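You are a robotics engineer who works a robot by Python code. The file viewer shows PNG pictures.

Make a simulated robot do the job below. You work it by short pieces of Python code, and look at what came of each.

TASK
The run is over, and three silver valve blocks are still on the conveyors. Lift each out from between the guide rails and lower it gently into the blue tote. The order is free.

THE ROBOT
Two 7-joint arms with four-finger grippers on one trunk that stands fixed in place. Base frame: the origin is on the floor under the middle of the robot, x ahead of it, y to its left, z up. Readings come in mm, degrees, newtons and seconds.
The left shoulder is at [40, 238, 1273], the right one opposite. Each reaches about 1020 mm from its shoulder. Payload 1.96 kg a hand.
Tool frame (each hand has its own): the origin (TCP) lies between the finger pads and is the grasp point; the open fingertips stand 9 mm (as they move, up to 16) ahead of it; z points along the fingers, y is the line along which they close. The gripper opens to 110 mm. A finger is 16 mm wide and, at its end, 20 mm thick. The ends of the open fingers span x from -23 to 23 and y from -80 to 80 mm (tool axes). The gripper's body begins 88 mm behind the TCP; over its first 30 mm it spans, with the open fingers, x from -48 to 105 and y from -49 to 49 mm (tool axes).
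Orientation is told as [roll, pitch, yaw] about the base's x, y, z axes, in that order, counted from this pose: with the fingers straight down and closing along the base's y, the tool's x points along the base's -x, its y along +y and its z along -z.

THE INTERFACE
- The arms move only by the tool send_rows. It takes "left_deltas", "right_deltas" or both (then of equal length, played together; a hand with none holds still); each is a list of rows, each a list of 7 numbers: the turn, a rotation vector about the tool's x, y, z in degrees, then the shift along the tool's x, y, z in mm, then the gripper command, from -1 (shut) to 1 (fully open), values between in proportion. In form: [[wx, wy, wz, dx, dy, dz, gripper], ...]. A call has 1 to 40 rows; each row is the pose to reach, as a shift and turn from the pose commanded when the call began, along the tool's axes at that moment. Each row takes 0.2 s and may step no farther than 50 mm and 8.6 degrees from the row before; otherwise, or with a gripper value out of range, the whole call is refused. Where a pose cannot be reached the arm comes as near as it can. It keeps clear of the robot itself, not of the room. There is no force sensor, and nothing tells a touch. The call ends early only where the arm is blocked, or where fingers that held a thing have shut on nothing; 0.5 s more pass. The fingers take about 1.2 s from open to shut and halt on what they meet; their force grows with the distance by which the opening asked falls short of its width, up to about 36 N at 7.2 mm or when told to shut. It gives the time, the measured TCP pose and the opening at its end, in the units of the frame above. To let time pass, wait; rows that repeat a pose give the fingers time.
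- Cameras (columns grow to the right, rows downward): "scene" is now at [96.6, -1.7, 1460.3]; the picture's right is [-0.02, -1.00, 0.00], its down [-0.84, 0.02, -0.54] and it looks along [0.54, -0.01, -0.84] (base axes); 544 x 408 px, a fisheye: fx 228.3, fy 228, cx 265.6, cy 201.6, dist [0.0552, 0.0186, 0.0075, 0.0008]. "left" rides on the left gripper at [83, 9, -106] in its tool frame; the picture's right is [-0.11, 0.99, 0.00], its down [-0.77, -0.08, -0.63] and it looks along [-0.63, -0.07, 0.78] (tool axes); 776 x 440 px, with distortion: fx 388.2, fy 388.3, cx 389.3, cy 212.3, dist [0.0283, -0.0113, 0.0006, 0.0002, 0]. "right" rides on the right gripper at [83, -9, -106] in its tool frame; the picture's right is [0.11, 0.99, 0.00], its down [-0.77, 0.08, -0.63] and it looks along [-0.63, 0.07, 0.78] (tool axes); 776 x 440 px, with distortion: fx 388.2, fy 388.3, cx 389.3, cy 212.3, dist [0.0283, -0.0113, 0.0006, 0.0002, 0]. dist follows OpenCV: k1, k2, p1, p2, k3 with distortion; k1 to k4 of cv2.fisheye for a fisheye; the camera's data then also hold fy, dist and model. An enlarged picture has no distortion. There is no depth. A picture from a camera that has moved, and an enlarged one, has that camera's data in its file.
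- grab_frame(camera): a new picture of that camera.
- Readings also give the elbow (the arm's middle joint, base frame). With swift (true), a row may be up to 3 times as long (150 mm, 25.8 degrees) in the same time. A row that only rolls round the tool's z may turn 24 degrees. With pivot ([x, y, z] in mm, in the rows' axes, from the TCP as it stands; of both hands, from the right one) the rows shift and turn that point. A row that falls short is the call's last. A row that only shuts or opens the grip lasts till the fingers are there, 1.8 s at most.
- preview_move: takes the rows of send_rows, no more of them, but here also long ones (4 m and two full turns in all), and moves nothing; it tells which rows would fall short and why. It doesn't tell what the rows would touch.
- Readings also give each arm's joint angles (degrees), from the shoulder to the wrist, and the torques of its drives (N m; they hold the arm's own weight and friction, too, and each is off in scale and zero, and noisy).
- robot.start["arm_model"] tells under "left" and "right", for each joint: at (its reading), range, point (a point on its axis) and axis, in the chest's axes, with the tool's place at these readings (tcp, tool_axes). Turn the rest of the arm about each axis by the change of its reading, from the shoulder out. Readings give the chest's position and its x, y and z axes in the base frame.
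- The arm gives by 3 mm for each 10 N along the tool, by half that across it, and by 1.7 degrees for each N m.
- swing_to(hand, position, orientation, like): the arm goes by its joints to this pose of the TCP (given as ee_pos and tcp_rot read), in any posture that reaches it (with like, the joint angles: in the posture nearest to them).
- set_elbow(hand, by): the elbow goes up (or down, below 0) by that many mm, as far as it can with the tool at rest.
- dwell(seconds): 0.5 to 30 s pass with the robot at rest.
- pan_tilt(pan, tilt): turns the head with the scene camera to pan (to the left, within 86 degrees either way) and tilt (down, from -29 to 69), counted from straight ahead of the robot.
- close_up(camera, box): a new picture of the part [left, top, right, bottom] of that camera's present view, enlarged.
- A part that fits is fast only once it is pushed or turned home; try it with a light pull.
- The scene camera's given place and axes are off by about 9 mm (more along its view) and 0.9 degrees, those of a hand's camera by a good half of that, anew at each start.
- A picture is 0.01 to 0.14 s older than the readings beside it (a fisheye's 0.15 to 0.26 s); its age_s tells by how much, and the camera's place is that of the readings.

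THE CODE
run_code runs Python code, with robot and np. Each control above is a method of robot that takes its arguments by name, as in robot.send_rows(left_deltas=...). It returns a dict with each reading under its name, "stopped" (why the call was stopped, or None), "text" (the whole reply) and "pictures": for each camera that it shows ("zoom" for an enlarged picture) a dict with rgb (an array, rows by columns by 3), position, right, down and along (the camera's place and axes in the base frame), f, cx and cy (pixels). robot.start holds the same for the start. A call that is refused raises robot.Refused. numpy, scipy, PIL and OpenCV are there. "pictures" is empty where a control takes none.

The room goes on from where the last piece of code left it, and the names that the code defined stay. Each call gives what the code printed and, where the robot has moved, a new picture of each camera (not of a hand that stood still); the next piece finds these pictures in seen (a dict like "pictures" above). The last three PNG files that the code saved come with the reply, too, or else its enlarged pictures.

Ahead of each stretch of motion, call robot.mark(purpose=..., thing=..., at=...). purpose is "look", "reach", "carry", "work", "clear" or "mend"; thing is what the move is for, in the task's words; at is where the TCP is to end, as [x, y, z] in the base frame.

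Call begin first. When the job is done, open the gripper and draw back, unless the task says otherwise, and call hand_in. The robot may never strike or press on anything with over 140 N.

Request:
begin()

```text
The code runs in /workdir/runs/start0.
time: 0.0
left_ee_pos: [444.1, -56.9, 1268.8]
left_tcp_rot: [-0.1, 0.0, -26.8]
left_width: 110.0
left_joint angles: [120.1, 10.8, -91.5, 103.0, -93.8, 106.1, -149.4]
left_joint torques: [26.28, 3.07, 9.33, -4.62, -0.02, 0.02, 0.09]
left_elbow: [421.3, 289.5, 1492.7]
right_ee_pos: [502.1, -570.9, 1253.0]
right_tcp_rot: [0.0, 0.0, -27.2]
right_width: 109.9
right_joint angles: [103.6, -3.7, 75.5, 90.0, 27.4, 132.5, 68.6]
right_joint torques: [28.34, -1.85, -10.78, -0.21, 0.1, -0.11, 0.05]
right_elbow: [467.1, -241.5, 1386.1]
chest position: [-0.9, 0.4, 1272.5]
chest axes: [[1.0, 0.0, 0.0], [0.0, 1.0, 0.0], [0.0, 0.0, 1.0]]
head pan, tilt: [-1.3, 57.3]
at 0 s; pictures: scene, right, left
```

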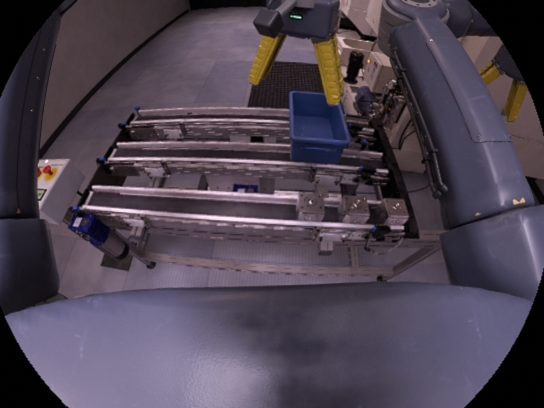

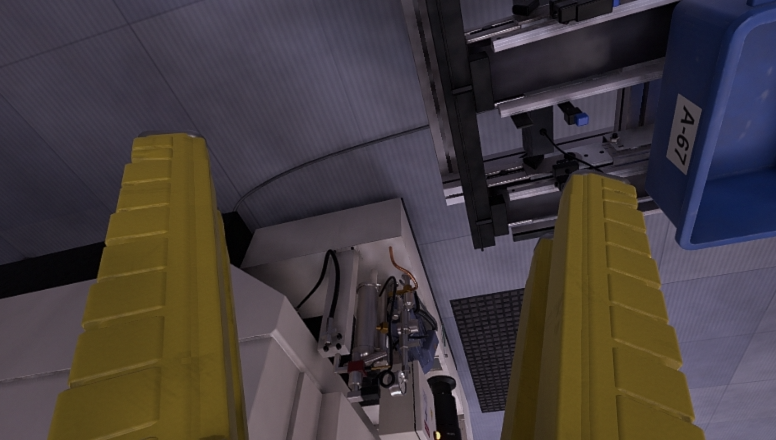

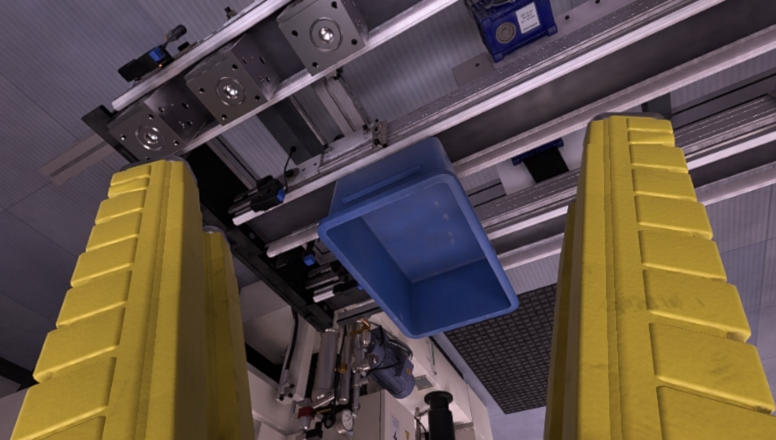

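```python
import cv2
from PIL import Image
print(robot.start.keys())
for k,v in robot.start['pictures'].items():
    print(k,{a:b for a,b in v.items() if a!='rgb'})
print(robot.start['arm_model'])
r=robot.close_up(camera='scene',box=[270,160,430,280])
z1=r['pictures']['zoom'];print({a:b for a,b in z1.items() if a!='rgb'},z1['rgb'].shape)
r=robot.close_up(camera='scene',box=[250,70,410,190])
z2=r['pictures']['zoom']
r=robot.close_up(camera='scene',box=[60,80,300,260])
z3=r['pictures']['zoom']
```

```text
dict_keys(['stopped', 'text', 'time', 'left_ee_pos', 'left_tcp_rot', 'left_width', 'left_joint angles', 'left_joint torques', 'left_elbow', 'right_ee_pos', 'right_tcp_rot', 'right_width', 'right_joint angles', 'right_joint torques', 'right_elbow', 'chest position', 'chest axes', 'head pan, tilt', 'pictures', 'arm_model'])
scene {'position': array([  96.6,   -1.7, 1460.3]), 'right': array([-0.0226, -0.9997,  0.    ]), 'down': array([-0.8412,  0.019 , -0.5404]), 'along': array([ 0.5402, -0.0122, -0.8414]), 'f': 228.3, 'cx': 265.6, 'cy': 201.6, 'fy': 228.0, 'dist': array([0.0552, 0.0186, 0.0075, 0.0008]), 'model': 'fisheye', 'age_s': 0.23}
right {'position': array([ 424.7, -541.1, 1358.7]), 'right': array([ 0.3571,  0.934 , -0.0028]), 'down': array([ 0.7256, -0.2755,  0.6305]), 'along': array([ 0.5882, -0.2272, -0.7761]), 'f': 388.2, 'cx': 389.3, 'cy': 212.3, 'fy': 388.3, 'dist': array([ 0.0283, -0.0113,  0.0006,  0.0002,  0.    ]), 'model': 'radial', 'age_s': 0.021}
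left {'position': array([ 373.5,  -10.1, 1373.4]), 'right': array([ 0.5456,  0.8381, -0.0016]), 'down': array([ 0.6511, -0.4226,  0.6304]), 'along': array([ 0.5275, -0.345 , -0.7763]), 'f': 388.2, 'cx': 389.3, 'cy': 212.3, 'fy': 388.3, 'dist': array([ 0.0283, -0.0113,  0.0006,  0.0002,  0.    ]), 'model': 'radial', 'age_s': 0.046}
{'left': {'at': [120.13, 10.79, -91.45, 102.97, -93.81, 106.1, -149.38], 'range': [[-66.0, 170.0], [-23.0, 147.0], [-147.0, 147.0], [2.0, 144.0], [-164.0, 164.0], [-164.0, 164.0], [-172.0, 172.0]], 'point': [[40.0, 161.1, 0.0], [40.0, 238.3, 0.0], [152.8, 263.2, 65.5], [421.7, 288.6, 220.6], [448.2, 177.6, 232.6], [443.4, -55.7, 223.1], [443.4, -55.8, 168.1]], 'axis': [[0.0, -1.0, 0.0], [-0.502, 0.0, 0.8649], [-0.8496, -0.1871, -0.4931], [0.4977, 0.0249, -0.867], [0.0205, 0.999, 0.0405], [0.7309, 0.4654, 0.4992], [0.0002, 0.0017, 1.0]], 'slides': [False, False, False, False, False, False, False], 'tcp': [443.3, -56.1, -4.8], 'tool_axes': [[-0.8915, 0.453, -0.0006], [0.453, 0.8915, -0.0016], [-0.0002, -0.0017, -1.0]]}, 'right': {'at': [103.57, -3.72, 75.53, 90.03, 27.36, 132.49, 68.56], 'range': [[-66.0, 170.0], [-23.0, 147.0], [-147.0, 147.0], [2.0, 144.0], [-164.0, 164.0], [-164.0, 164.0], [-172.0, 172.0]], 'point': [[40.0, -161.1, 0.0], [40.0, -238.3, 0.0], [168.8, -229.7, 31.1], [469.3, -241.6, 112.2], [501.6, -345.6, 148.2], [502.1, -571.3, 208.3], [502.1, -571.4, 153.3]], 'axis': [[0.0, -1.0, 0.0], [0.2347, 0.0, -0.9721], [0.97, 0.0649, 0.2342], [0.243, -0.2493, -0.9374], [0.0019, -0.9663, 0.2574], [0.5738, -0.6494, -0.499], [0.0008, -0.0012, -1.0]], 'slides': [False, False, False, False, False, False, False], 'tcp': [502.2, -571.6, -19.5], 'tool_axes': [[-0.8903, 0.4554, -0.0012], [0.4554, 0.8903, -0.0007], [0.0008, -0.0012, -1.0]]}}
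{'position': array([  96.6,   -1.7, 1460.3]), 'right': array([-0.0226, -0.9997,  0.    ]), 'down': array([-0.8412,  0.019 , -0.5404]), 'along': array([ 0.5402, -0.0122, -0.8414]), 'f': 639.5, 'cx': -12.4, 'cy': 207.6, 'age_s': 0.23} (544, 544, 3)
at 0 s; pictures: 002_zoom.png, 003_zoom.png, 004_zoom.png
```

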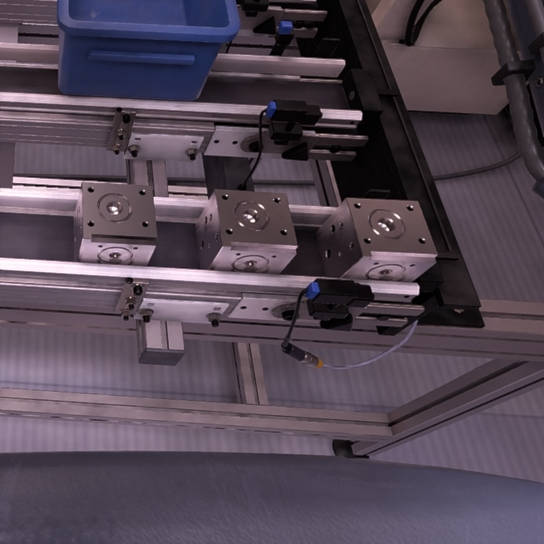

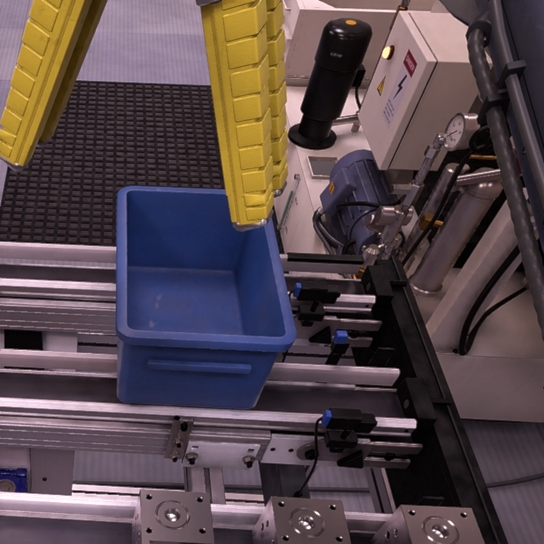

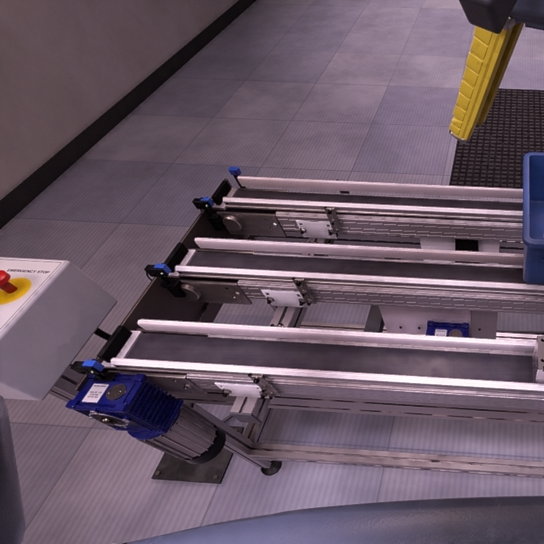

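```python
def cu(cam,box,name=None):
    r=robot.close_up(camera=cam,box=box)
    z=r['pictures']['zoom']
    print({a:b for a,b in z.items() if a!='rgb'},z['rgb'].shape)
    return z
sA=cu('scene',[290,165,360,235])
sB=cu('scene',[345,170,415,240])
lA=cu('left',[90,0,390,180])
```

```text
{'position': array([  96.6,   -1.7, 1460.3]), 'right': array([-0.0226, -0.9997,  0.    ]), 'down': array([-0.8412,  0.019 , -0.5404]), 'along': array([ 0.5402, -0.0122, -0.8414]), 'f': 1648.9, 'cx': -177.0, 'cy': 284.1, 'age_s': 0.23} (544, 544, 3)
{'position': array([  96.6,   -1.7, 1460.3]), 'right': array([-0.0226, -0.9997,  0.    ]), 'down': array([-0.8412,  0.019 , -0.5404]), 'along': array([ 0.5402, -0.0122, -0.8414]), 'f': 1403.3, 'cx': -505.1, 'cy': 247.6, 'age_s': 0.23} (544, 544, 3)
{'position': array([ 373.5,  -10.1, 1373.4]), 'right': array([ 0.5456,  0.8381, -0.0016]), 'down': array([ 0.6511, -0.4226,  0.6304]), 'along': array([ 0.5275, -0.345 , -0.7763]), 'f': 960.4, 'cx': 752.8, 'cy': 521.6, 'age_s': 0.046} (443, 776, 3)
at 0 s; pictures: 005_zoom.png, 006_zoom.png, 007_zoom.png
```

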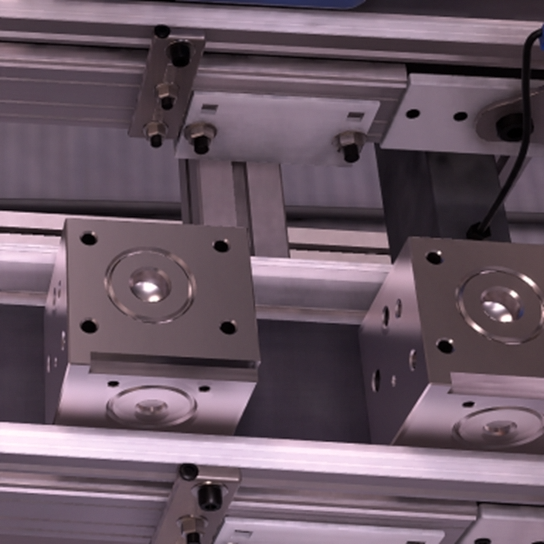

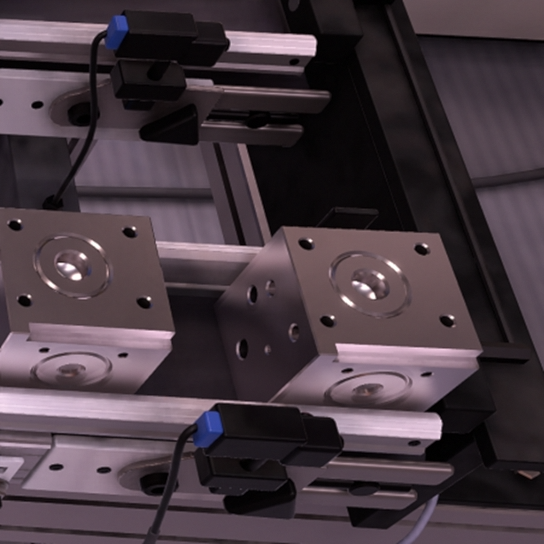

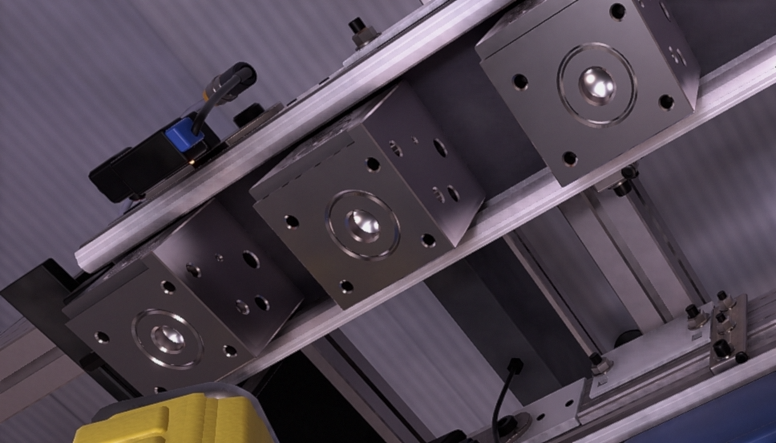

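```python
def ray(p,uv):
    u,v=uv
    if 'model' in p:
        K=np.array([[p['f'],0,p['cx']],[0,p['fy'],p['cy']],[0,0,1.]])
        pt=np.array([[[u,v]]],float)
        if p['model']=='fisheye': x,y=cv2.fisheye.undistortPoints(pt,K,np.array(p['dist']))[0,0]
        else: x,y=cv2.undistortPoints(pt,K,np.array(p['dist']))[0,0]
    else:
        x=(u-p['cx'])/p['f'];y=(v-p['cy'])/p['f']
    d=p['along']+x*p['right']+y*p['down']
    return np.array(p['position'],float),d/np.linalg.norm(d)
def tri(*obs):
    A=np.zeros((3,3));b=np.zeros(3);rs=[]
    for p,uv in obs:
        o,d=ray(p,uv);M=np.eye(3)-np.outer(d,d);A+=M;b+=M@o;rs.append((o,M))
    X=np.linalg.solve(A,b)
    return X,[round(float(np.linalg.norm(M@(X-o))),1) for o,M in rs]
def onz(p,uv,z):
    o,d=ray(p,uv);return o+d*(z-o[2])/d[2]
np.set_printoptions(precision=1,suppress=True)
pts={'1FL':(sA,(89,238),(666,102)),'1FR':(sA,(220,246),(569,158)),'1NL':(sA,(89,327),(617,11)),'1NR':(sA,(227,328),(520,81)),
'2FL':(sB,(15,225),(428,240)),'2FR':(sB,(129,232),(347,287)),'2NL':(sB,(24,300),(373,164)),'2NR':(sB,(144,302),(291,222)),
'3FL':(sB,(306,244),(230,351)),'3NL':(sB,(328,321),(168,287)),'3NR':(sB,(447,322),(102,337)),
'1cFL':(sA,(68,218),(695,110)),'1cFR':(sA,(248,228),(561,187)),'2cFR':(sB,(150,216),(341,309)),'2cFL':(sA,(411,237),(455,248)),'3cFL':(sB,(284,227),(256,357))}
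for k,(p,a,b) in pts.items():
    print(k,*tri((p,a),(lA,b)))
sT=cu('scene',[275,82,365,172])
lT=cu('left',[290,125,560,350])
rT=cu('right',[560,0,776,260])
```

```text
1FL [ 455.2 -111.3  930.8] [1.8, 1.8]
1FR [ 450.8 -162.4  929.9] [1.3, 1.3]
1NL [ 415.1 -107.1  930.4] [1.7, 1.7]
1NR [ 413.9 -159.3  929.7] [1.5, 1.5]
2FL [ 444.1 -244.8  929. ] [1.2, 1.2]
2FR [ 439.7 -296.4  928.2] [0.8, 0.8]
2NL [ 404.1 -239.4  929.9] [1.3, 1.3]
2NR [ 401.9 -292.2  930. ] [0.9, 0.9]
3FL [ 431.1 -374.4  928.9] [0.5, 0.5]
3NL [ 390.9 -370.   929.6] [0.6, 0.6]
3NR [ 389.7 -422.4  929.2] [0.1, 0.1]
1cFL [ 464.9 -103.4  930.6] [2.6, 2.6]
1cFR [ 459.2 -174.5  929.6] [1.5, 1.5]
2cFR [ 445.9 -306.2  931.6] [1.0, 1.0]
2cFL [ 454.4 -237.9  927.9] [1.7, 1.7]
3cFL [ 441.3 -368.   927.2] [1.0, 1.0]
{'position': array([  96.6,   -1.7, 1460.3]), 'right': array([-0., -1.,  0.]), 'down': array([-0.8,  0. , -0.5]), 'along': array([ 0.5, -0. , -0.8]), 'f': 1157.1, 'cx': -40.5, 'cy': 694.7, 'age_s': 0.23} (544, 544, 3)
{'position': array([ 373.5,  -10.1, 1373.4]), 'right': array([ 0.5,  0.8, -0. ]), 'down': array([ 0.7, -0.4,  0.6]), 'along': array([ 0.5, -0.3, -0.8]), 'f': 766.1, 'cx': 318.2, 'cy': 171.9, 'age_s': 0.046} (443, 776, 3)
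{'position': array([ 424.7, -541.1, 1358.7]), 'right': array([ 0.4,  0.9, -0. ]), 'down': array([ 0.7, -0.3,  0.6]), 'along': array([ 0.6, -0.2, -0.8]), 'f': 667.1, 'cx': 94.7, 'cy': 361.0, 'age_s': 0.021} (443, 776, 3)
at 0 s; pictures: 008_zoom.png, 009_zoom.png, 010_zoom.png
```

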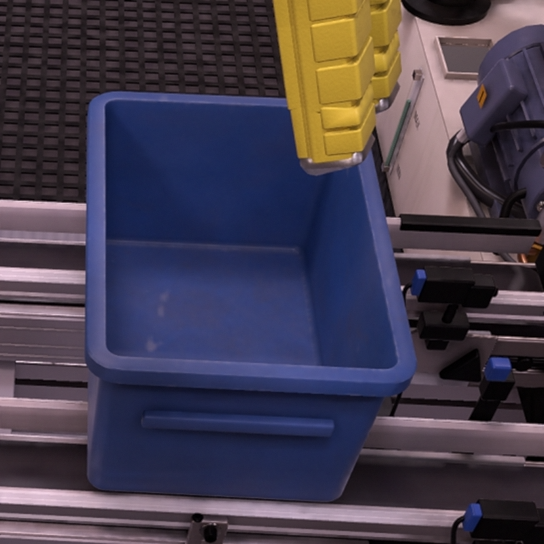

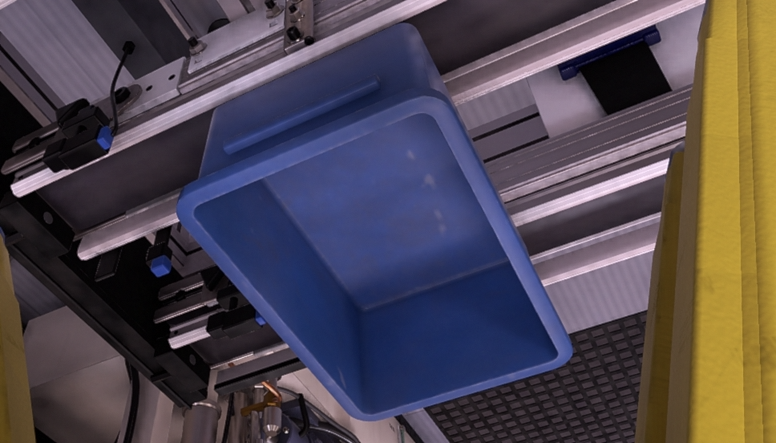

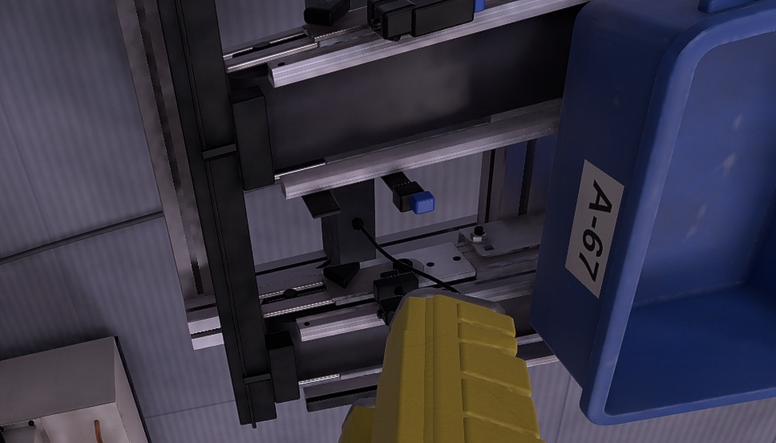

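```python
np.set_printoptions(precision=3,suppress=True)
T={'rim in NL':[(sT,(106,357)),(lT,(432,108))],
'rim in NR':[(sT,(399,368)),(lT,(189,210)),(rT,(699,52))],
'rim in FL':[(sT,(105,99)),(lT,(561,358))],
'rim in FR':[(lT,(365,416)),(rT,(603,419))],
'floor FR':[(sT,(302,249)),(lT,(361,310)),(rT,(634,301))],
'spot1':[(sT,(152,346)),(lT,(429,181)),(rT,(727,161))],
'spot2':[(sT,(165,296)),(lT,(442,228))],
'handleL':[(sT,(143,422)),(lT,(380,83))],
'handleR':[(sT,(333,430)),(lT,(225,150))],
'rail2 near end':[(lT,(14,188)),(rT,(273,72)),(sB,(315,40))],
'rail2 far end':[(lT,(80,247)),(rT,(285,186))],
'blue':[(lT,(161,265)),(rT,(424,203)),(sT,(498,368))],
'rail1 near end':[(lA,(80,258)),(sB,(440,420))],
'3 botFL':[(lA,(303,298)),(sB,(213,310))],
'2 botFL':[(lA,(485,195)),(sA,(359,330))],
'1 botFL':[(lA,(701,70)),(sA,(44,315))],
}
for k,o in T.items(): print(k,*tri(*o))
```

```text
rim in NL [624.529 -96.51  998.576] [2.6, 2.6]
rim in NR [ 625.295 -277.752  982.152] [3.8, 5.1, 2.0]
rim in FL [ 888.341 -120.723 1000.125] [1.6, 1.6]
rim in FR [ 900.563 -302.968  982.198] [2.9, 2.9]
floor FR [ 828.091 -264.205  929.8  ] [9.1, 3.2, 9.9]
spot1 [ 785.081 -162.804  864.817] [3.1, 4.3, 1.4]
spot2 [ 809.352 -169.592  894.246] [1.6, 1.6]
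handleL [ 620.609 -125.25   950.647] [1.5, 1.5]
handleR [ 606.981 -239.958  954.852] [0.6, 0.6]
rail2 near end [ 598.205 -471.483  863.917] [7.2, 2.8, 7.3]
rail2 far end [ 685.931 -482.041  854.799] [5.3, 5.3]
blue [ 713.024 -393.398  903.008] [5.7, 2.8, 3.7]
rail1 near end [ 357.028 -422.594  897.441] [2.2, 2.2]
3 botFL [ 441.075 -368.926  854.137] [0.8, 0.8]
2 botFL [ 453.504 -236.753  859.752] [0.9, 0.9]
1 botFL [ 466.004 -103.701  856.738] [1.3, 1.3]
at 0 s; pictures: none, as the robot has not moved
```

```python
rU=cu('right',[420,0,776,200])
lU=cu('left',[200,150,420,320])
sU=cu('scene',[335,105,415,185])
```

```text
{'position': array([ 424.7, -541.1, 1358.7]), 'right': array([ 0.357,  0.934, -0.003]), 'down': array([ 0.726, -0.276,  0.63 ]), 'along': array([ 0.588, -0.227, -0.776]), 'f': 861.6, 'cx': -67.8, 'cy': 468.8, 'age_s': 0.021} (443, 776, 3)
{'position': array([ 373.5,  -10.1, 1373.4]), 'right': array([ 0.546,  0.838, -0.002]), 'down': array([ 0.651, -0.423,  0.63 ]), 'along': array([ 0.527, -0.345, -0.776]), 'f': 1012.8, 'cx': 593.4, 'cy': 162.3, 'age_s': 0.046} (443, 776, 3)
{'position': array([  96.6,   -1.7, 1460.3]), 'right': array([-0.023, -1.   ,  0.   ]), 'down': array([-0.841,  0.019, -0.54 ]), 'along': array([ 0.54 , -0.012, -0.841]), 'f': 1155.8, 'cx': -361.2, 'cy': 608.2, 'age_s': 0.23} (544, 544, 3)
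at 0 s; pictures: 011_zoom.png, 012_zoom.png, 013_zoom.png
```

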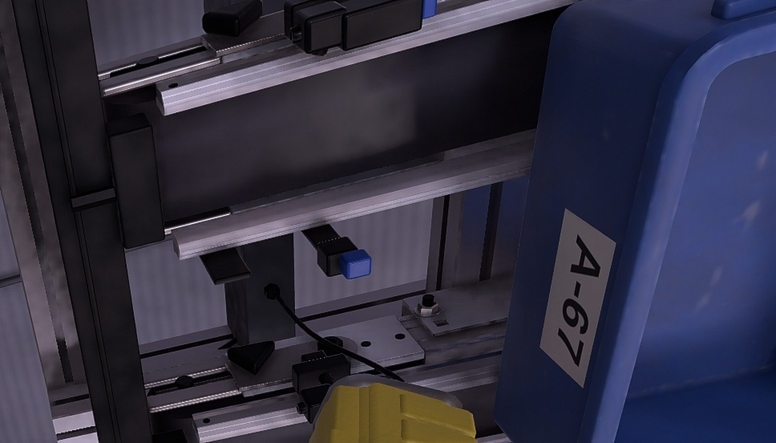

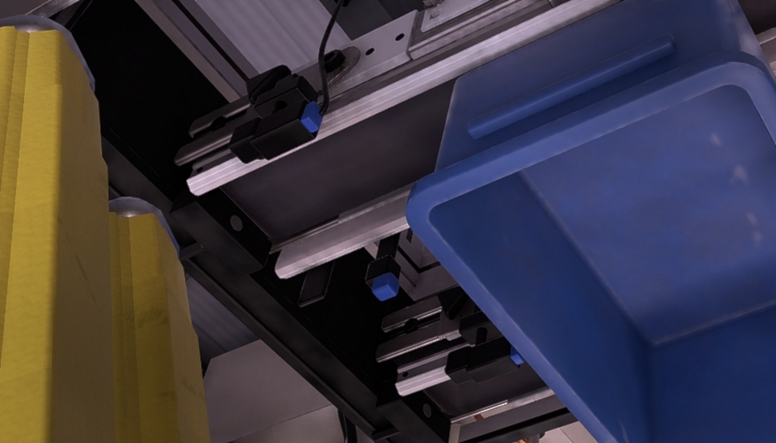

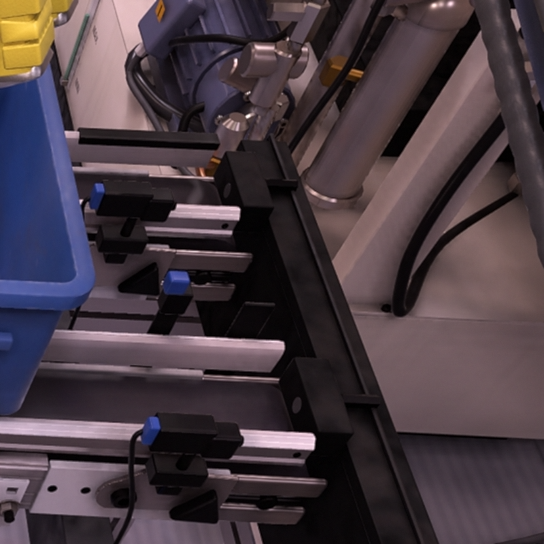

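```python
sF=cu('scene',[235,0,355,120])
sG=cu('scene',[460,45,544,129])
lF=cu('left',[0,80,776,440])
```

```text
{'position': array([  96.6,   -1.7, 1460.3]), 'right': array([-0.023, -1.   ,  0.   ]), 'down': array([-0.841,  0.019, -0.54 ]), 'along': array([ 0.54 , -0.012, -0.841]), 'f': 677.8, 'cx': 153.2, 'cy': 796.4, 'age_s': 0.23} (544, 544, 3)
{'position': array([  96.6,   -1.7, 1460.3]), 'right': array([-0.023, -1.   ,  0.   ]), 'down': array([-0.841,  0.019, -0.54 ]), 'along': array([ 0.54 , -0.012, -0.841]), 'f': 313.4, 'cx': -128.3, 'cy': 672.0, 'age_s': 0.23} (544, 544, 3)
{'position': array([ 373.5,  -10.1, 1373.4]), 'right': array([ 0.546,  0.838, -0.002]), 'down': array([ 0.651, -0.423,  0.63 ]), 'along': array([ 0.527, -0.345, -0.776]), 'f': 394.8, 'cx': 389.4, 'cy': 212.5, 'age_s': 0.046} (443, 776, 3)
at 0 s; pictures: 014_zoom.png, 015_zoom.png, 016_zoom.png
```

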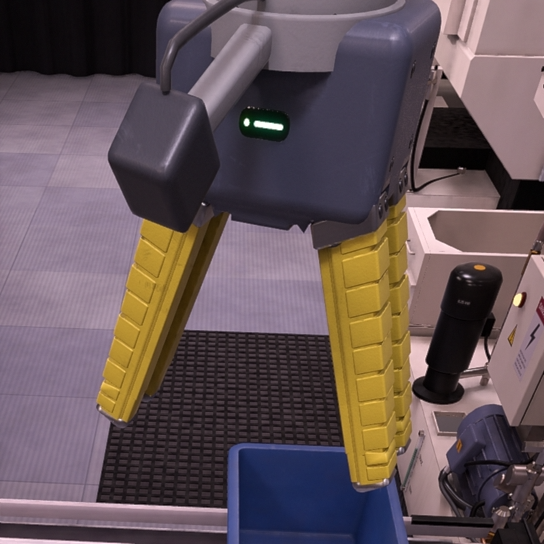

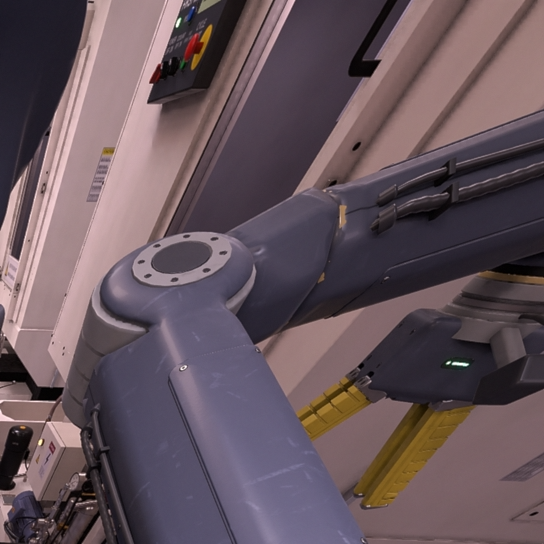

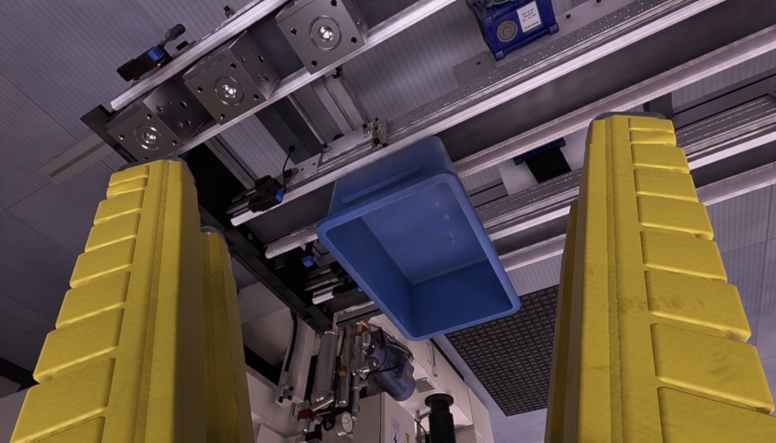

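```python
from scipy.optimize import least_squares
from scipy.spatial.transform import Rotation as Rot
for p in (sA,sB,sT,sU,sF,sG,z1,z2,z3): p['cam']='scene'
for p in (lA,lT,lU,lF): p['cam']='left'
for p in (rT,rU): p['cam']='right'
CAL={'scene':np.zeros(6),'left':np.zeros(6),'right':np.zeros(6)}
def pose(p,cal=None):
    c=(cal or CAL)[p['cam']]
    R=np.array([p['right'],p['down'],p['along']]).T
    return np.array(p['position'])+R@c[:3], R@Rot.from_rotvec(np.radians(c[3:])).as_matrix()
def norm_uv(p,uv):
    u,v=uv
    if 'model' in p:
        K=np.array([[p['f'],0,p['cx']],[0,p['fy'],p['cy']],[0,0,1.]])
        pt=np.array([[[u,v]]],float)
        if p['model']=='fisheye': return cv2.fisheye.undistortPoints(pt,K,np.array(p['dist']))[0,0]
        return cv2.undistortPoints(pt,K,np.array(p['dist']))[0,0]
    return np.array([(u-p['cx'])/p['f'],(v-p['cy'])/p['f']])
def ray(p,uv):
    o,R=pose(p);x,y=norm_uv(p,uv);d=R@np.array([x,y,1]);return o,d/np.linalg.norm(d)
def proj(p,X,cal=None):
    o,R=pose(p,cal);q=R.T@(np.array(X,float)-o)
    if 'model' in p:
        K=np.array([[p['f'],0,p['cx']],[0,p['fy'],p['cy']],[0,0,1.]])
        if p['model']=='fisheye': return cv2.fisheye.projectPoints(q.reshape(1,1,3),np.zeros(3),np.zeros(3),K,np.array(p['dist']))[0][0,0]
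        return cv2.projectPoints(q.reshape(1,1,3),np.zeros(3),np.zeros(3),K,np.array(p['dist']))[0][0,0]
    return np.array([p['f']*q[0]/q[2]+p['cx'],p['f']*q[1]/q[2]+p['cy']])
OBS={k:[(p,a),(lA,b)] for k,(p,a,b) in pts.items()}
OBS.update({
'hole2':[(sU,(297,455)),(rU,(174,86))],
'hole3':[(sU,(224,226)),(rU,(207,421)),(lU,(405,373))],
'blue':[(sU,(178,277)),(rU,(358,267)),(lU,(385,291))],
'r2f':[(sU,(283,341)),(rU,(182,260)),(lU,(281,279))],
'r2n':[(sU,(314,434)),(rU,(165,115)),(lU,(196,195))],
'r3n':[(sU,(240,208)),(rT,(301,340)),(lU,(403,395))],
'circ2':[(sU,(296,405)),(lU,(236,222))],
'circ3':[(sU,(227,190)),(lU,(427,410))],
'ph1':[(sU,(52,488)),(lU,(400,36))],
'ph2':[(sU,(85,490)),(lU,(370,51))],
'st0':[(rU,(745,160)),(lU,(716,139))],
'st1':[(rU,(753,211)),(lU,(739,173)),(sT,(152,346))],
'st2':[(rU,(716,275)),(lU,(753,220)),(sT,(161,311))],
'st3':[(rU,(697,310)),(lU,(759,238)),(sT,(165,296))],
})
def BA(OBS,groups=(),fixed=(),verbose=True):
    keys=list(OBS);cams=list(CAL)
    X0=np.array([tri(*OBS[k])[0] for k in keys])
    nuv={k:[norm_uv(p,uv) for p,uv in OBS[k]] for k in keys}
    sig={'scene':np.array([5,5,8,.6,.6,.6]),'left':np.array([3,3,4,.35,.35,.35]),'right':np.array([3,3,4,.35,.35,.35])}
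    def f(x):
        cal={c:x[6*i:6*i+6] for i,c in enumerate(cams)}
        X=x[18:].reshape(-1,3);res=[];cache={}
        for k,P in zip(keys,X):
            for (p,uv),n in zip(OBS[k],nuv[k]):
                if id(p) not in cache: cache[id(p)]=pose(p,cal)
                o,R=cache[id(p)];q=R.T@(P-o)
                res+=list((q[:2]/q[2]-n)*p['f']/1.5)
        for p,uv,P,s in fixed:
            res+=list((proj(p,P,cal)-uv)/s)
        for g in groups:
            z=np.array([X[keys.index(k),2] for k in g]);res+=list((z-z.mean())/0.7)
        for c in cams: res+=list(cal[c]/sig[c])
        return np.array(res)
    s=least_squares(f,np.r_[np.concatenate([CAL[c] for c in cams]),X0.ravel()],loss='soft_l1',f_scale=2)
    for i,c in enumerate(cams): CAL[c]=s.x[6*i:6*i+6]
    C=np.linalg.inv(s.jac.T@s.jac);sd=np.sqrt(np.diag(C))[18:].reshape(-1,3)
    print(CAL)
    if verbose:
        for k,e in zip(keys,sd): print(k,*tri(*OBS[k]),e)
np.set_printoptions(precision=1,suppress=True)
G=[[k for k in pts if 'c' not in k],['r2f','r2n','r3n']]
BA(OBS,G)
print()
for k,o in T.items(): print(k,*tri(*o))
```

```text
{'scene': array([-4.1,  4.6, -6.5, -0. ,  0.3, -0.2]), 'left': array([-0.3,  2.6,  6.3, -0.2,  0.1, -0.1]), 'right': array([ 0.4, -0.6, -2.7,  0.2,  0.1, -0.1])}
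1FL [ 465.4 -117.5  908.8] [0.0, 0.0] [3.6 3.  6.3]
1FR [ 460.8 -170.8  908.4] [0.3, 0.3] [3.5 2.9 6.3]
1NL [ 423.7 -113.2  907.8] [0.2, 0.2] [3.4 3.  6.3]
1NR [ 422.4 -167.7  907.6] [0.2, 0.2] [3.4 2.9 6.3]
2FL [ 453.9 -256.8  907.9] [0.1, 0.1] [3.5 3.1 6.3]
2FR [ 449.5 -310.8  907.1] [0.2, 0.2] [3.5 3.3 6.3]
2NL [ 412.4 -251.5  908.1] [0.0, 0.0] [3.3 3.1 6.3]
2NR [ 410.2 -306.7  908.3] [0.2, 0.2] [3.4 3.3 6.3]
3FL [ 440.9 -392.7  907.6] [0.1, 0.1] [3.5 3.9 6.3]
3NL [ 399.  -388.6  907.5] [0.0, 0.0] [3.4 3.8 6.3]
3NR [ 397.9 -443.8  906.9] [0.2, 0.2] [3.4 4.2 6.3]
1cFL [ 475.6 -109.2  908.5] [0.8, 0.8] [3.7 3.1 6.7]
1cFR [ 469.5 -183.3  908.3] [0.0, 0.0] [3.6 3.  6.6]
2cFR [ 455.9 -320.9  910.8] [0.1, 0.1] [3.6 3.5 6.6]
2cFL [ 464.6 -249.5  906.9] [0.4, 0.4] [3.6 3.2 6.6]
3cFL [ 451.4 -385.8  906. ] [0.4, 0.4] [3.7 4.  6.7]
hole2 [ 596.1 -464.1  855.3] [0.1, 0.1] [4.3 3.8 6.5]
hole3 [ 832.7 -485.1  854.8] [0.9, 0.3, 0.8] [6.9 4.4 7.3]
blue [ 712.3 -392.8  909.1] [1.2, 1.0, 0.2] [5.1 3.5 6. ]
r2f [ 693.5 -480.8  867.3] [0.6, 1.1, 0.7] [5.2 4.  6.6]
r2n [ 605.3 -473.4  866.3] [0.2, 0.5, 0.3] [4.4 3.8 6.6]
r3n [ 842.2 -495.1  864.8] [0.5, 1.0, 0.9] [6.7 4.3 6.7]
circ2 [ 642.9 -479.7  854.1] [0.1, 0.1] [5.5 5.3 7.8]
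circ3 [ 879.2 -501.3  853.8] [0.2, 0.2] [9.8 7.1 9.2]
ph1 [ 605.9 -310.8  810.1] [0.2, 0.2] [5.1 4.  8.2]
ph2 [ 604.3 -334.9  809.4] [0.0, 0.0] [5.1 4.1 8.2]
st0 [ 753.1 -164.1  860.5] [1.2, 1.2] [6.  3.5 7. ]
st1 [ 780.4 -162.1  870.3] [0.5, 0.6, 0.2] [6.2 3.5 6.8]
st2 [ 821.5 -173.7  869.2] [0.6, 0.6, 0.1] [6.7 3.5 6.9]
st3 [ 844.4 -179.7  865.7] [2.0, 1.4, 0.6] [7.  3.6 7.1]

rim in NL [ 639.9 -100.9  982.6] [0.7, 0.7]
rim in NR [ 623.9 -276.9  984.7] [1.0, 0.5, 0.6]
rim in FL [ 908.7 -124.7  988.2] [0.1, 0.1]
rim in FR [ 898.  -301.1  985.4] [0.6, 0.6]
floor FR [ 824.9 -263.2  933.3] [11.0, 3.6, 8.2]
spot1 [ 781.8 -162.5  868.7] [0.4, 0.4, 0.7]
spot2 [ 832.8 -177.1  874.2] [0.2, 0.2]
handleL [ 636.6 -131.1  932.1] [0.3, 0.3]
handleR [ 621.5 -249.8  938.3] [0.6, 0.6]
rail2 near end [ 597.6 -471.   866.2] [2.0, 2.7, 3.6]
rail2 far end [ 686.5 -479.7  857.5] [1.2, 1.2]
blue [ 711.5 -392.4  905.8] [0.8, 0.2, 0.7]
rail1 near end [ 363.9 -444.9  872.7] [1.9, 1.9]
3 botFL [ 451.7 -388.   828.2] [1.6, 1.6]
2 botFL [ 464.3 -249.2  834.3] [0.3, 0.3]
1 botFL [ 477.3 -110.   829.9] [0.4, 0.4]
at 0 s; pictures: none, as the robot has not moved
```

```python
from scipy.spatial.transform import Slerp
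from scipy.interpolate import PchipInterpolator
R0=np.diag([-1.,1,-1])
def Rm(rpy): return Rot.from_euler('xyz',rpy,degrees=True).as_matrix()@R0
def rpy_of(R): return Rot.from_matrix(R@R0).as_euler('xyz',degrees=True)
CMD={h:(np.array(robot.start[h+'_ee_pos'],float),Rm(robot.start[h+'_tcp_rot'])) for h in('left','right')}
def gcmd(w): return float(np.clip(w/55-1,-1,1))
def torows(h,poses):
    p0,Ra=CMD[h];out=[]
    for p,R,w in poses:
        out.append([*np.degrees(Rot.from_matrix(Ra.T@R).as_rotvec()),*(Ra.T@(np.array(p,float)-p0)),gcmd(w)])
    return [[round(float(a),3) for a in r] for r in out]
for pitch in (0,-6,-10):
    R=Rm([0,pitch,-5])
    ps=[((418,-418,1020),R,100),((418,-418,885),R,100),((418,-418,1070),R,100),((800,-208,1070),R,100),((848,-208,1020),R,100),((848,-208,922),R,100)]
    print(pitch,robot.preview_move(right_deltas=torows('right',ps))['text'])
for pitch in (0,-6):
    R=Rm([0,pitch,-5])
    ps=[((443,-142,1020),R,100),((443,-142,885),R,100),((443,-142,1070),R,100),((688,-194,1070),R,100),((688,-194,922),R,100)]
    print('L',pitch,robot.preview_move(left_deltas=torows('left',ps))['text'])
R=Rm([0,0,-5])
ps=[((600,-250,1050),R,100),((443,-142,950),R,100),((443,-142,885),R,100),((443,-142,1070),R,100),((688,-194,1070),R,100),((688,-194,922),R,100)]
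print('R1',robot.preview_move(right_deltas=torows('right',ps))['text'])
```

```text
0 right hand would fall short: row 4, 5, 6 (row 4: the arm would meet the other arm; short by 283.0 mm and 0.0 degrees; no clear posture reaches the last pose from here; it does with the tool turned by [-3.0, -30.0, 0.0] degrees about the base axes)
-6 right hand would fall short: row 4, 5, 6 (row 4: the arm would meet the other arm; short by 285.0 mm and 0.0 degrees; no clear posture reaches the last pose from here; it does with the tool turned by [19.0, -23.0, 2.0] degrees about the base axes)
-10 right hand would fall short: row 4, 5, 6 (row 4: the arm would meet the other arm; short by 283.0 mm and 0.0 degrees; another posture of the arm reaches the last pose)
L 0 every row is in reach
L -6 every row is in reach
R1 right hand would fall short: row 1, 2, 3, 4, 5, 6 (row 1: the arm would meet the other arm; short by 103.0 mm and 6.0 degrees; another posture of the arm reaches the last pose)
at 0 s; pictures: scene
```

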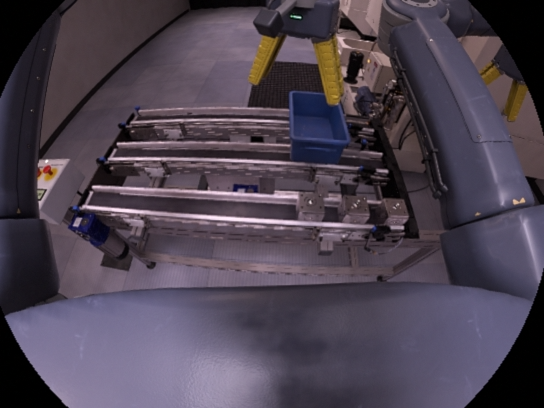

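```python
AM=robot.start['arm_model'];CH=np.array(robot.start['chest position'])
def fk(h,q):
    m=AM[h];R=np.eye(3);t=np.zeros(3);P=[];A=[]
    for i in range(7):
        p=np.array(m['point'][i]);a=np.array(m['axis'][i]);a=a/np.linalg.norm(a)
        P.append(R@p+t+CH);A.append(R@a)
        Ri=Rot.from_rotvec(a*np.radians(q[i]-m['at'][i])).as_matrix()
        t=R@(p-Ri@p)+t;R=R@Ri
    return R@np.array(m['tcp'])+t+CH,R@np.array(m['tool_axes']).T,np.array(P),np.array(A)
def ik(h,p,R,q):
    q=np.array(q,float);rg=np.array(AM[h]['range'])
    for it in range(200):
        pc,Rc,P,A=fk(h,q)
        e=np.r_[(p-pc)/300,Rot.from_matrix(R@Rc.T).as_rotvec()]
        if np.linalg.norm(e)<1e-4: break
        J=np.r_[np.cross(A,pc-P).T/300,A.T]
        dq=J.T@np.linalg.solve(J@J.T+1e-4*np.eye(6),e);dq*=min(1,0.1/np.abs(dq).max())
        q=np.clip(q+np.degrees(dq),rg[:,0],rg[:,1])
    return q,np.linalg.norm(e)*300,P[3]
R=Rm([0,-10,-5]);q=robot.start['right_joint angles']
for p in [(418,-418,1020),(418,-418,885),(418,-418,1000),(550,-300,1070),(800,-208,1070),(848,-208,1020),(848,-208,922),(600,-250,1050),(430,-280,885),(430,-280,1050),(768,-200,922),(443,-142,885),(443,-142,1050),(688,-194,922)]:
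    q,e,el=ik('right',np.array(p),R,q);print(p,q,round(e,1),el)
for lp in [(430,100,1269),(420,200,1269),(400,260,1250)]:
  for pitch in (-8,-12):
    R=Rm([0,pitch,-5])
    ps=[(p,R,100) for p in [(418,-418,1020),(418,-418,885),(418,-418,1000),(550,-300,1070),(800,-208,1070),(848,-208,1020),(848,-208,922),(830,-208,1020),(600,-250,1050),(430,-280,1000),(430,-280,885),(430,-280,1050),(768,-200,1060),(768,-200,922),(768,-200,1030),(443,-142,1020),(443,-142,885),(443,-142,1050),(688,-194,1060),(688,-194,922)]]
    ls=[(lp,Rm([0,0,0]),110)]*len(ps)
    print(lp,pitch,robot.preview_move(right_deltas=torows('right',ps),left_deltas=torows('left',ls))['text'])
```

```text
(418, -418, 1020) [ 74.3 -23.   77.8 133.2  57.5 133.7  31.7] 14.0 [ 445.3  -94.8 1165.8]
(418, -418, 885) [ 45.8 -23.   68.4 127.6  74.7 146.9  40.5] 1.1 [348.2 -93.4 988.9]
(418, -418, 1000) [ 65.5 -23.   71.6 132.9  53.2 146.7  25.9] 1.3 [ 425.3  -93.9 1108.1]
(550, -300, 1070) [ 63.5 -23.   49.1 118.1  34.7 164.   40.3] 106.5 [ 422.1  -88.  1105.8]
(800, -208, 1070) [ 67.3  -8.1  11.3  57.4 102.8 149.2 117.9] 0.0 [ 456.6 -181.9 1132.9]
(848, -208, 1020) [ 73.8  -7.9  20.2  34.5 117.7 118.2 140.3] 0.0 [ 470.1 -188.7 1179.4]
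(848, -208, 922) [ 70.1  -7.3  24.2  26.5 123.1 101.5 149.6] 0.0 [ 463.7 -195.1 1151.1]
(600, -250, 1050) [ 58.5 -23.   41.6 109.6  41.8 164.   54.9] 122.8 [ 406.5  -85.2 1076. ]
(430, -280, 885) [ 27.1 -23.   38.6 133.2  61.3 164.   49.3] 105.0 [251.2 -84.  914.4]
(430, -280, 1050) [ 60.3 -23.   50.  141.2  24.3 164.   21.4] 161.8 [ 412.3  -88.4 1084.6]
(768, -200, 922) [ 52.2  -9.3  10.5  64.4 115.8 132.8 130.3] 0.0 [ 404.8 -172.3 1029.9]
(443, -142, 885) [ 14.9 -23.   11.2 130.   57.6 164.   71.6] 153.3 [175.9 -70.9 884.8]
(443, -142, 1050) [ 48.2 -23.   23.5 141.8   8.3 164.   38.2] 326.9 [ 366.9  -77.1 1020.4]
(688, -194, 922) [ 41.6  -8.6   4.3  85.8  98.6 159.1 110.7] 0.0 [ 354.4 -174.1  966.9]
(430, 100, 1269) -8 right hand would fall short: row 4, 5, 6, 7, 8, 9, 10, 11, 12, 13, 14, 15, 16, 17, 18, 19, 20 (row 4: the arm would meet the robot's body; short by 47.0 mm and 0.0 degrees; another posture of the arm reaches the last pose)
(430, 100, 1269) -12 right hand would fall short: row 4, 5, 6, 7, 8, 9, 10, 11, 12, 13, 14, 15, 16, 17, 18, 19, 20 (row 4: the arm would meet the robot's body; short by 50.0 mm and 0.0 degrees; another posture of the arm reaches the last pose)
(420, 200, 1269) -8 right hand would fall short: row 4, 5, 6, 7, 8, 9, 10, 11, 12, 13, 14, 15, 16, 17, 18, 19, 20 (row 4: the arm would meet the robot's body; short by 47.0 mm and 0.0 degrees; another posture of the arm reaches the last pose)
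(420, 200, 1269) -12 right hand would fall short: row 4, 5, 6, 7, 8, 9, 10, 11, 12, 13, 14, 15, 16, 17, 18, 19, 20 (row 4: the arm would meet the robot's body; short by 50.0 mm and 0.0 degrees; another posture of the arm reaches the last pose)
(400, 260, 1250) -8 right hand would fall short: row 4, 5, 6, 7, 8, 9, 10, 11, 12, 13, 14, 15, 16, 17, 18, 19, 20 (row 4: the arm would meet the robot's body; short by 47.0 mm and 0.0 degrees; another posture of the arm reaches the last pose)
(400, 260, 1250) -12 right hand would fall short: row 4, 5, 6, 7, 8, 9, 10, 11, 12, 13, 14, 15, 16, 17, 18, 19, 20 (row 4: the arm would meet the robot's body; short by 51.0 mm and 0.0 degrees; another posture of the arm reaches the last pose)
at 0 s; pictures: scene
```

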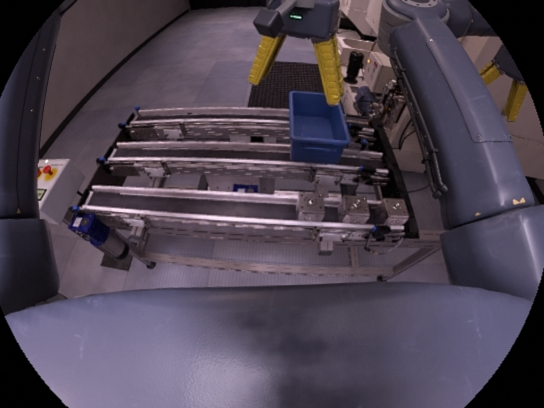

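```python
def ik3(h,p,R,q0,j3):
    rg=np.array(AM[h]['range']);idx=[0,1,3,4,5,6]
    def f(x):
        q=np.zeros(7);q[idx]=x;q[2]=j3
        pc,Rc,_,_=fk(h,q);return np.r_[(p-pc),300*Rot.from_matrix(R@Rc.T).as_rotvec()]
    s=least_squares(f,np.clip(np.array(q0,float)[idx],rg[idx,0]+1,rg[idx,1]-1),bounds=(rg[idx,0],rg[idx,1]),max_nfev=40)
    q=np.zeros(7);q[idx]=s.x;q[2]=j3
    return q,np.linalg.norm(s.fun)
qs=np.array(robot.start['right_joint angles'])
R=Rm([0,-10,-5])
for tgt in [(418,-418,1040)]:
  for j3 in (-45,-60,-75,-90,-105):
    found=[]
    for q0 in ([70,60,j3,120,-90,110,-100],[70,60,j3,120,90,110,100],[70,60,j3,120,0,-110,0],[70,60,j3,120,-150,110,150],[70,60,j3,120,150,110,-150],[70,60,j3,120,150,110,30]):
        q,e=ik3('right',np.array(tgt),R,q0,j3)
        if e<1 and not any(np.abs(q-f).max()<2 for f in found):
            found.append(q)
            path=np.array([fk('right',qs+(q-qs)*t)[0] for t in np.linspace(0,1,11)])
            line=path[0]+np.outer(np.linspace(0,1,11),path[-1]-path[0])
            print(tgt,q,'elbow',fk('right',q)[2][3],'dev',np.linalg.norm(path-line,axis=1).max().round(),'minz',path[:,2].min().round())
s0=robot.start['pictures']['scene'];s0['cam']='scene'
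r0=robot.start['pictures']['right'];r0['cam']='right'
l0=robot.start['pictures']['left'];l0['cam']='left'
for uv in [(0,263),(237,211),(254,231),(401,198)]: print(uv,onz(r0,uv,0))
im=Image.fromarray((255*(s0['rgb']/255.)**0.7).astype(np.uint8)).resize((1632,1224),Image.LANCZOS);im.save('big.png')
```

```text
(418, -418, 1040) [  49.1   77.1  -45.   133.4 -139.4  115.  -161.5] elbow [ 146.4 -664.  1210.6] dev 450.0 minz 1040.0
(418, -418, 1040) [  49.1   77.1  -45.   133.4  116.9 -115.    94.8] elbow [ 146.5 -664.  1210.5] dev 662.0 minz 1040.0
(418, -418, 1040) [  61.9   79.1  -60.   133.4 -135.7  109.2 -157.7] elbow [ 145.4 -667.  1234.5] dev 481.0 minz 1040.0
(418, -418, 1040) [  61.9   79.1  -60.   133.4  114.6 -109.3   92.6] elbow [ 145.5 -667.  1234.5] dev 699.0 minz 1040.0
(418, -418, 1040) [  75.2   80.1  -75.   133.4 -133.1  104.9 -155. ] elbow [ 145.2 -668.3 1253.2] dev 512.0 minz 1040.0
(418, -418, 1040) [  75.2   80.1  -75.   133.4  113.  -104.9   91.1] elbow [ 145.3 -668.3 1253.2] dev 736.0 minz 1040.0
(418, -418, 1040) [  88.6   80.4  -90.   133.4 -130.9  101.1 -152.8] elbow [ 145.4 -668.7 1269.9] dev 542.0 minz 1040.0
(418, -418, 1040) [  88.6   80.4  -90.   133.4  111.7 -101.1   89.8] elbow [ 145.5 -668.7 1269.9] dev 771.0 minz 1040.0
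(418, -418, 1040) [ 102.1   80.1 -105.   133.4 -128.8   97.3 -150.7] elbow [ 146.  -668.3 1286.6] dev 571.0 minz 1040.0
(418, -418, 1040) [ 102.1   80.1 -105.   133.4  110.4  -97.3   88.6] elbow [ 146.1 -668.3 1286.6] dev 804.0 minz 1040.0
(0, 263) [ 1065.9 -2855.2     0. ]
(237, 211) [ 1199.9 -1570.      0. ]
(254, 231) [ 1329.5 -1566.2     0. ]
(401, 198) [1391.5 -857.9   -0. ]
at 0 s; pictures: big.png
```

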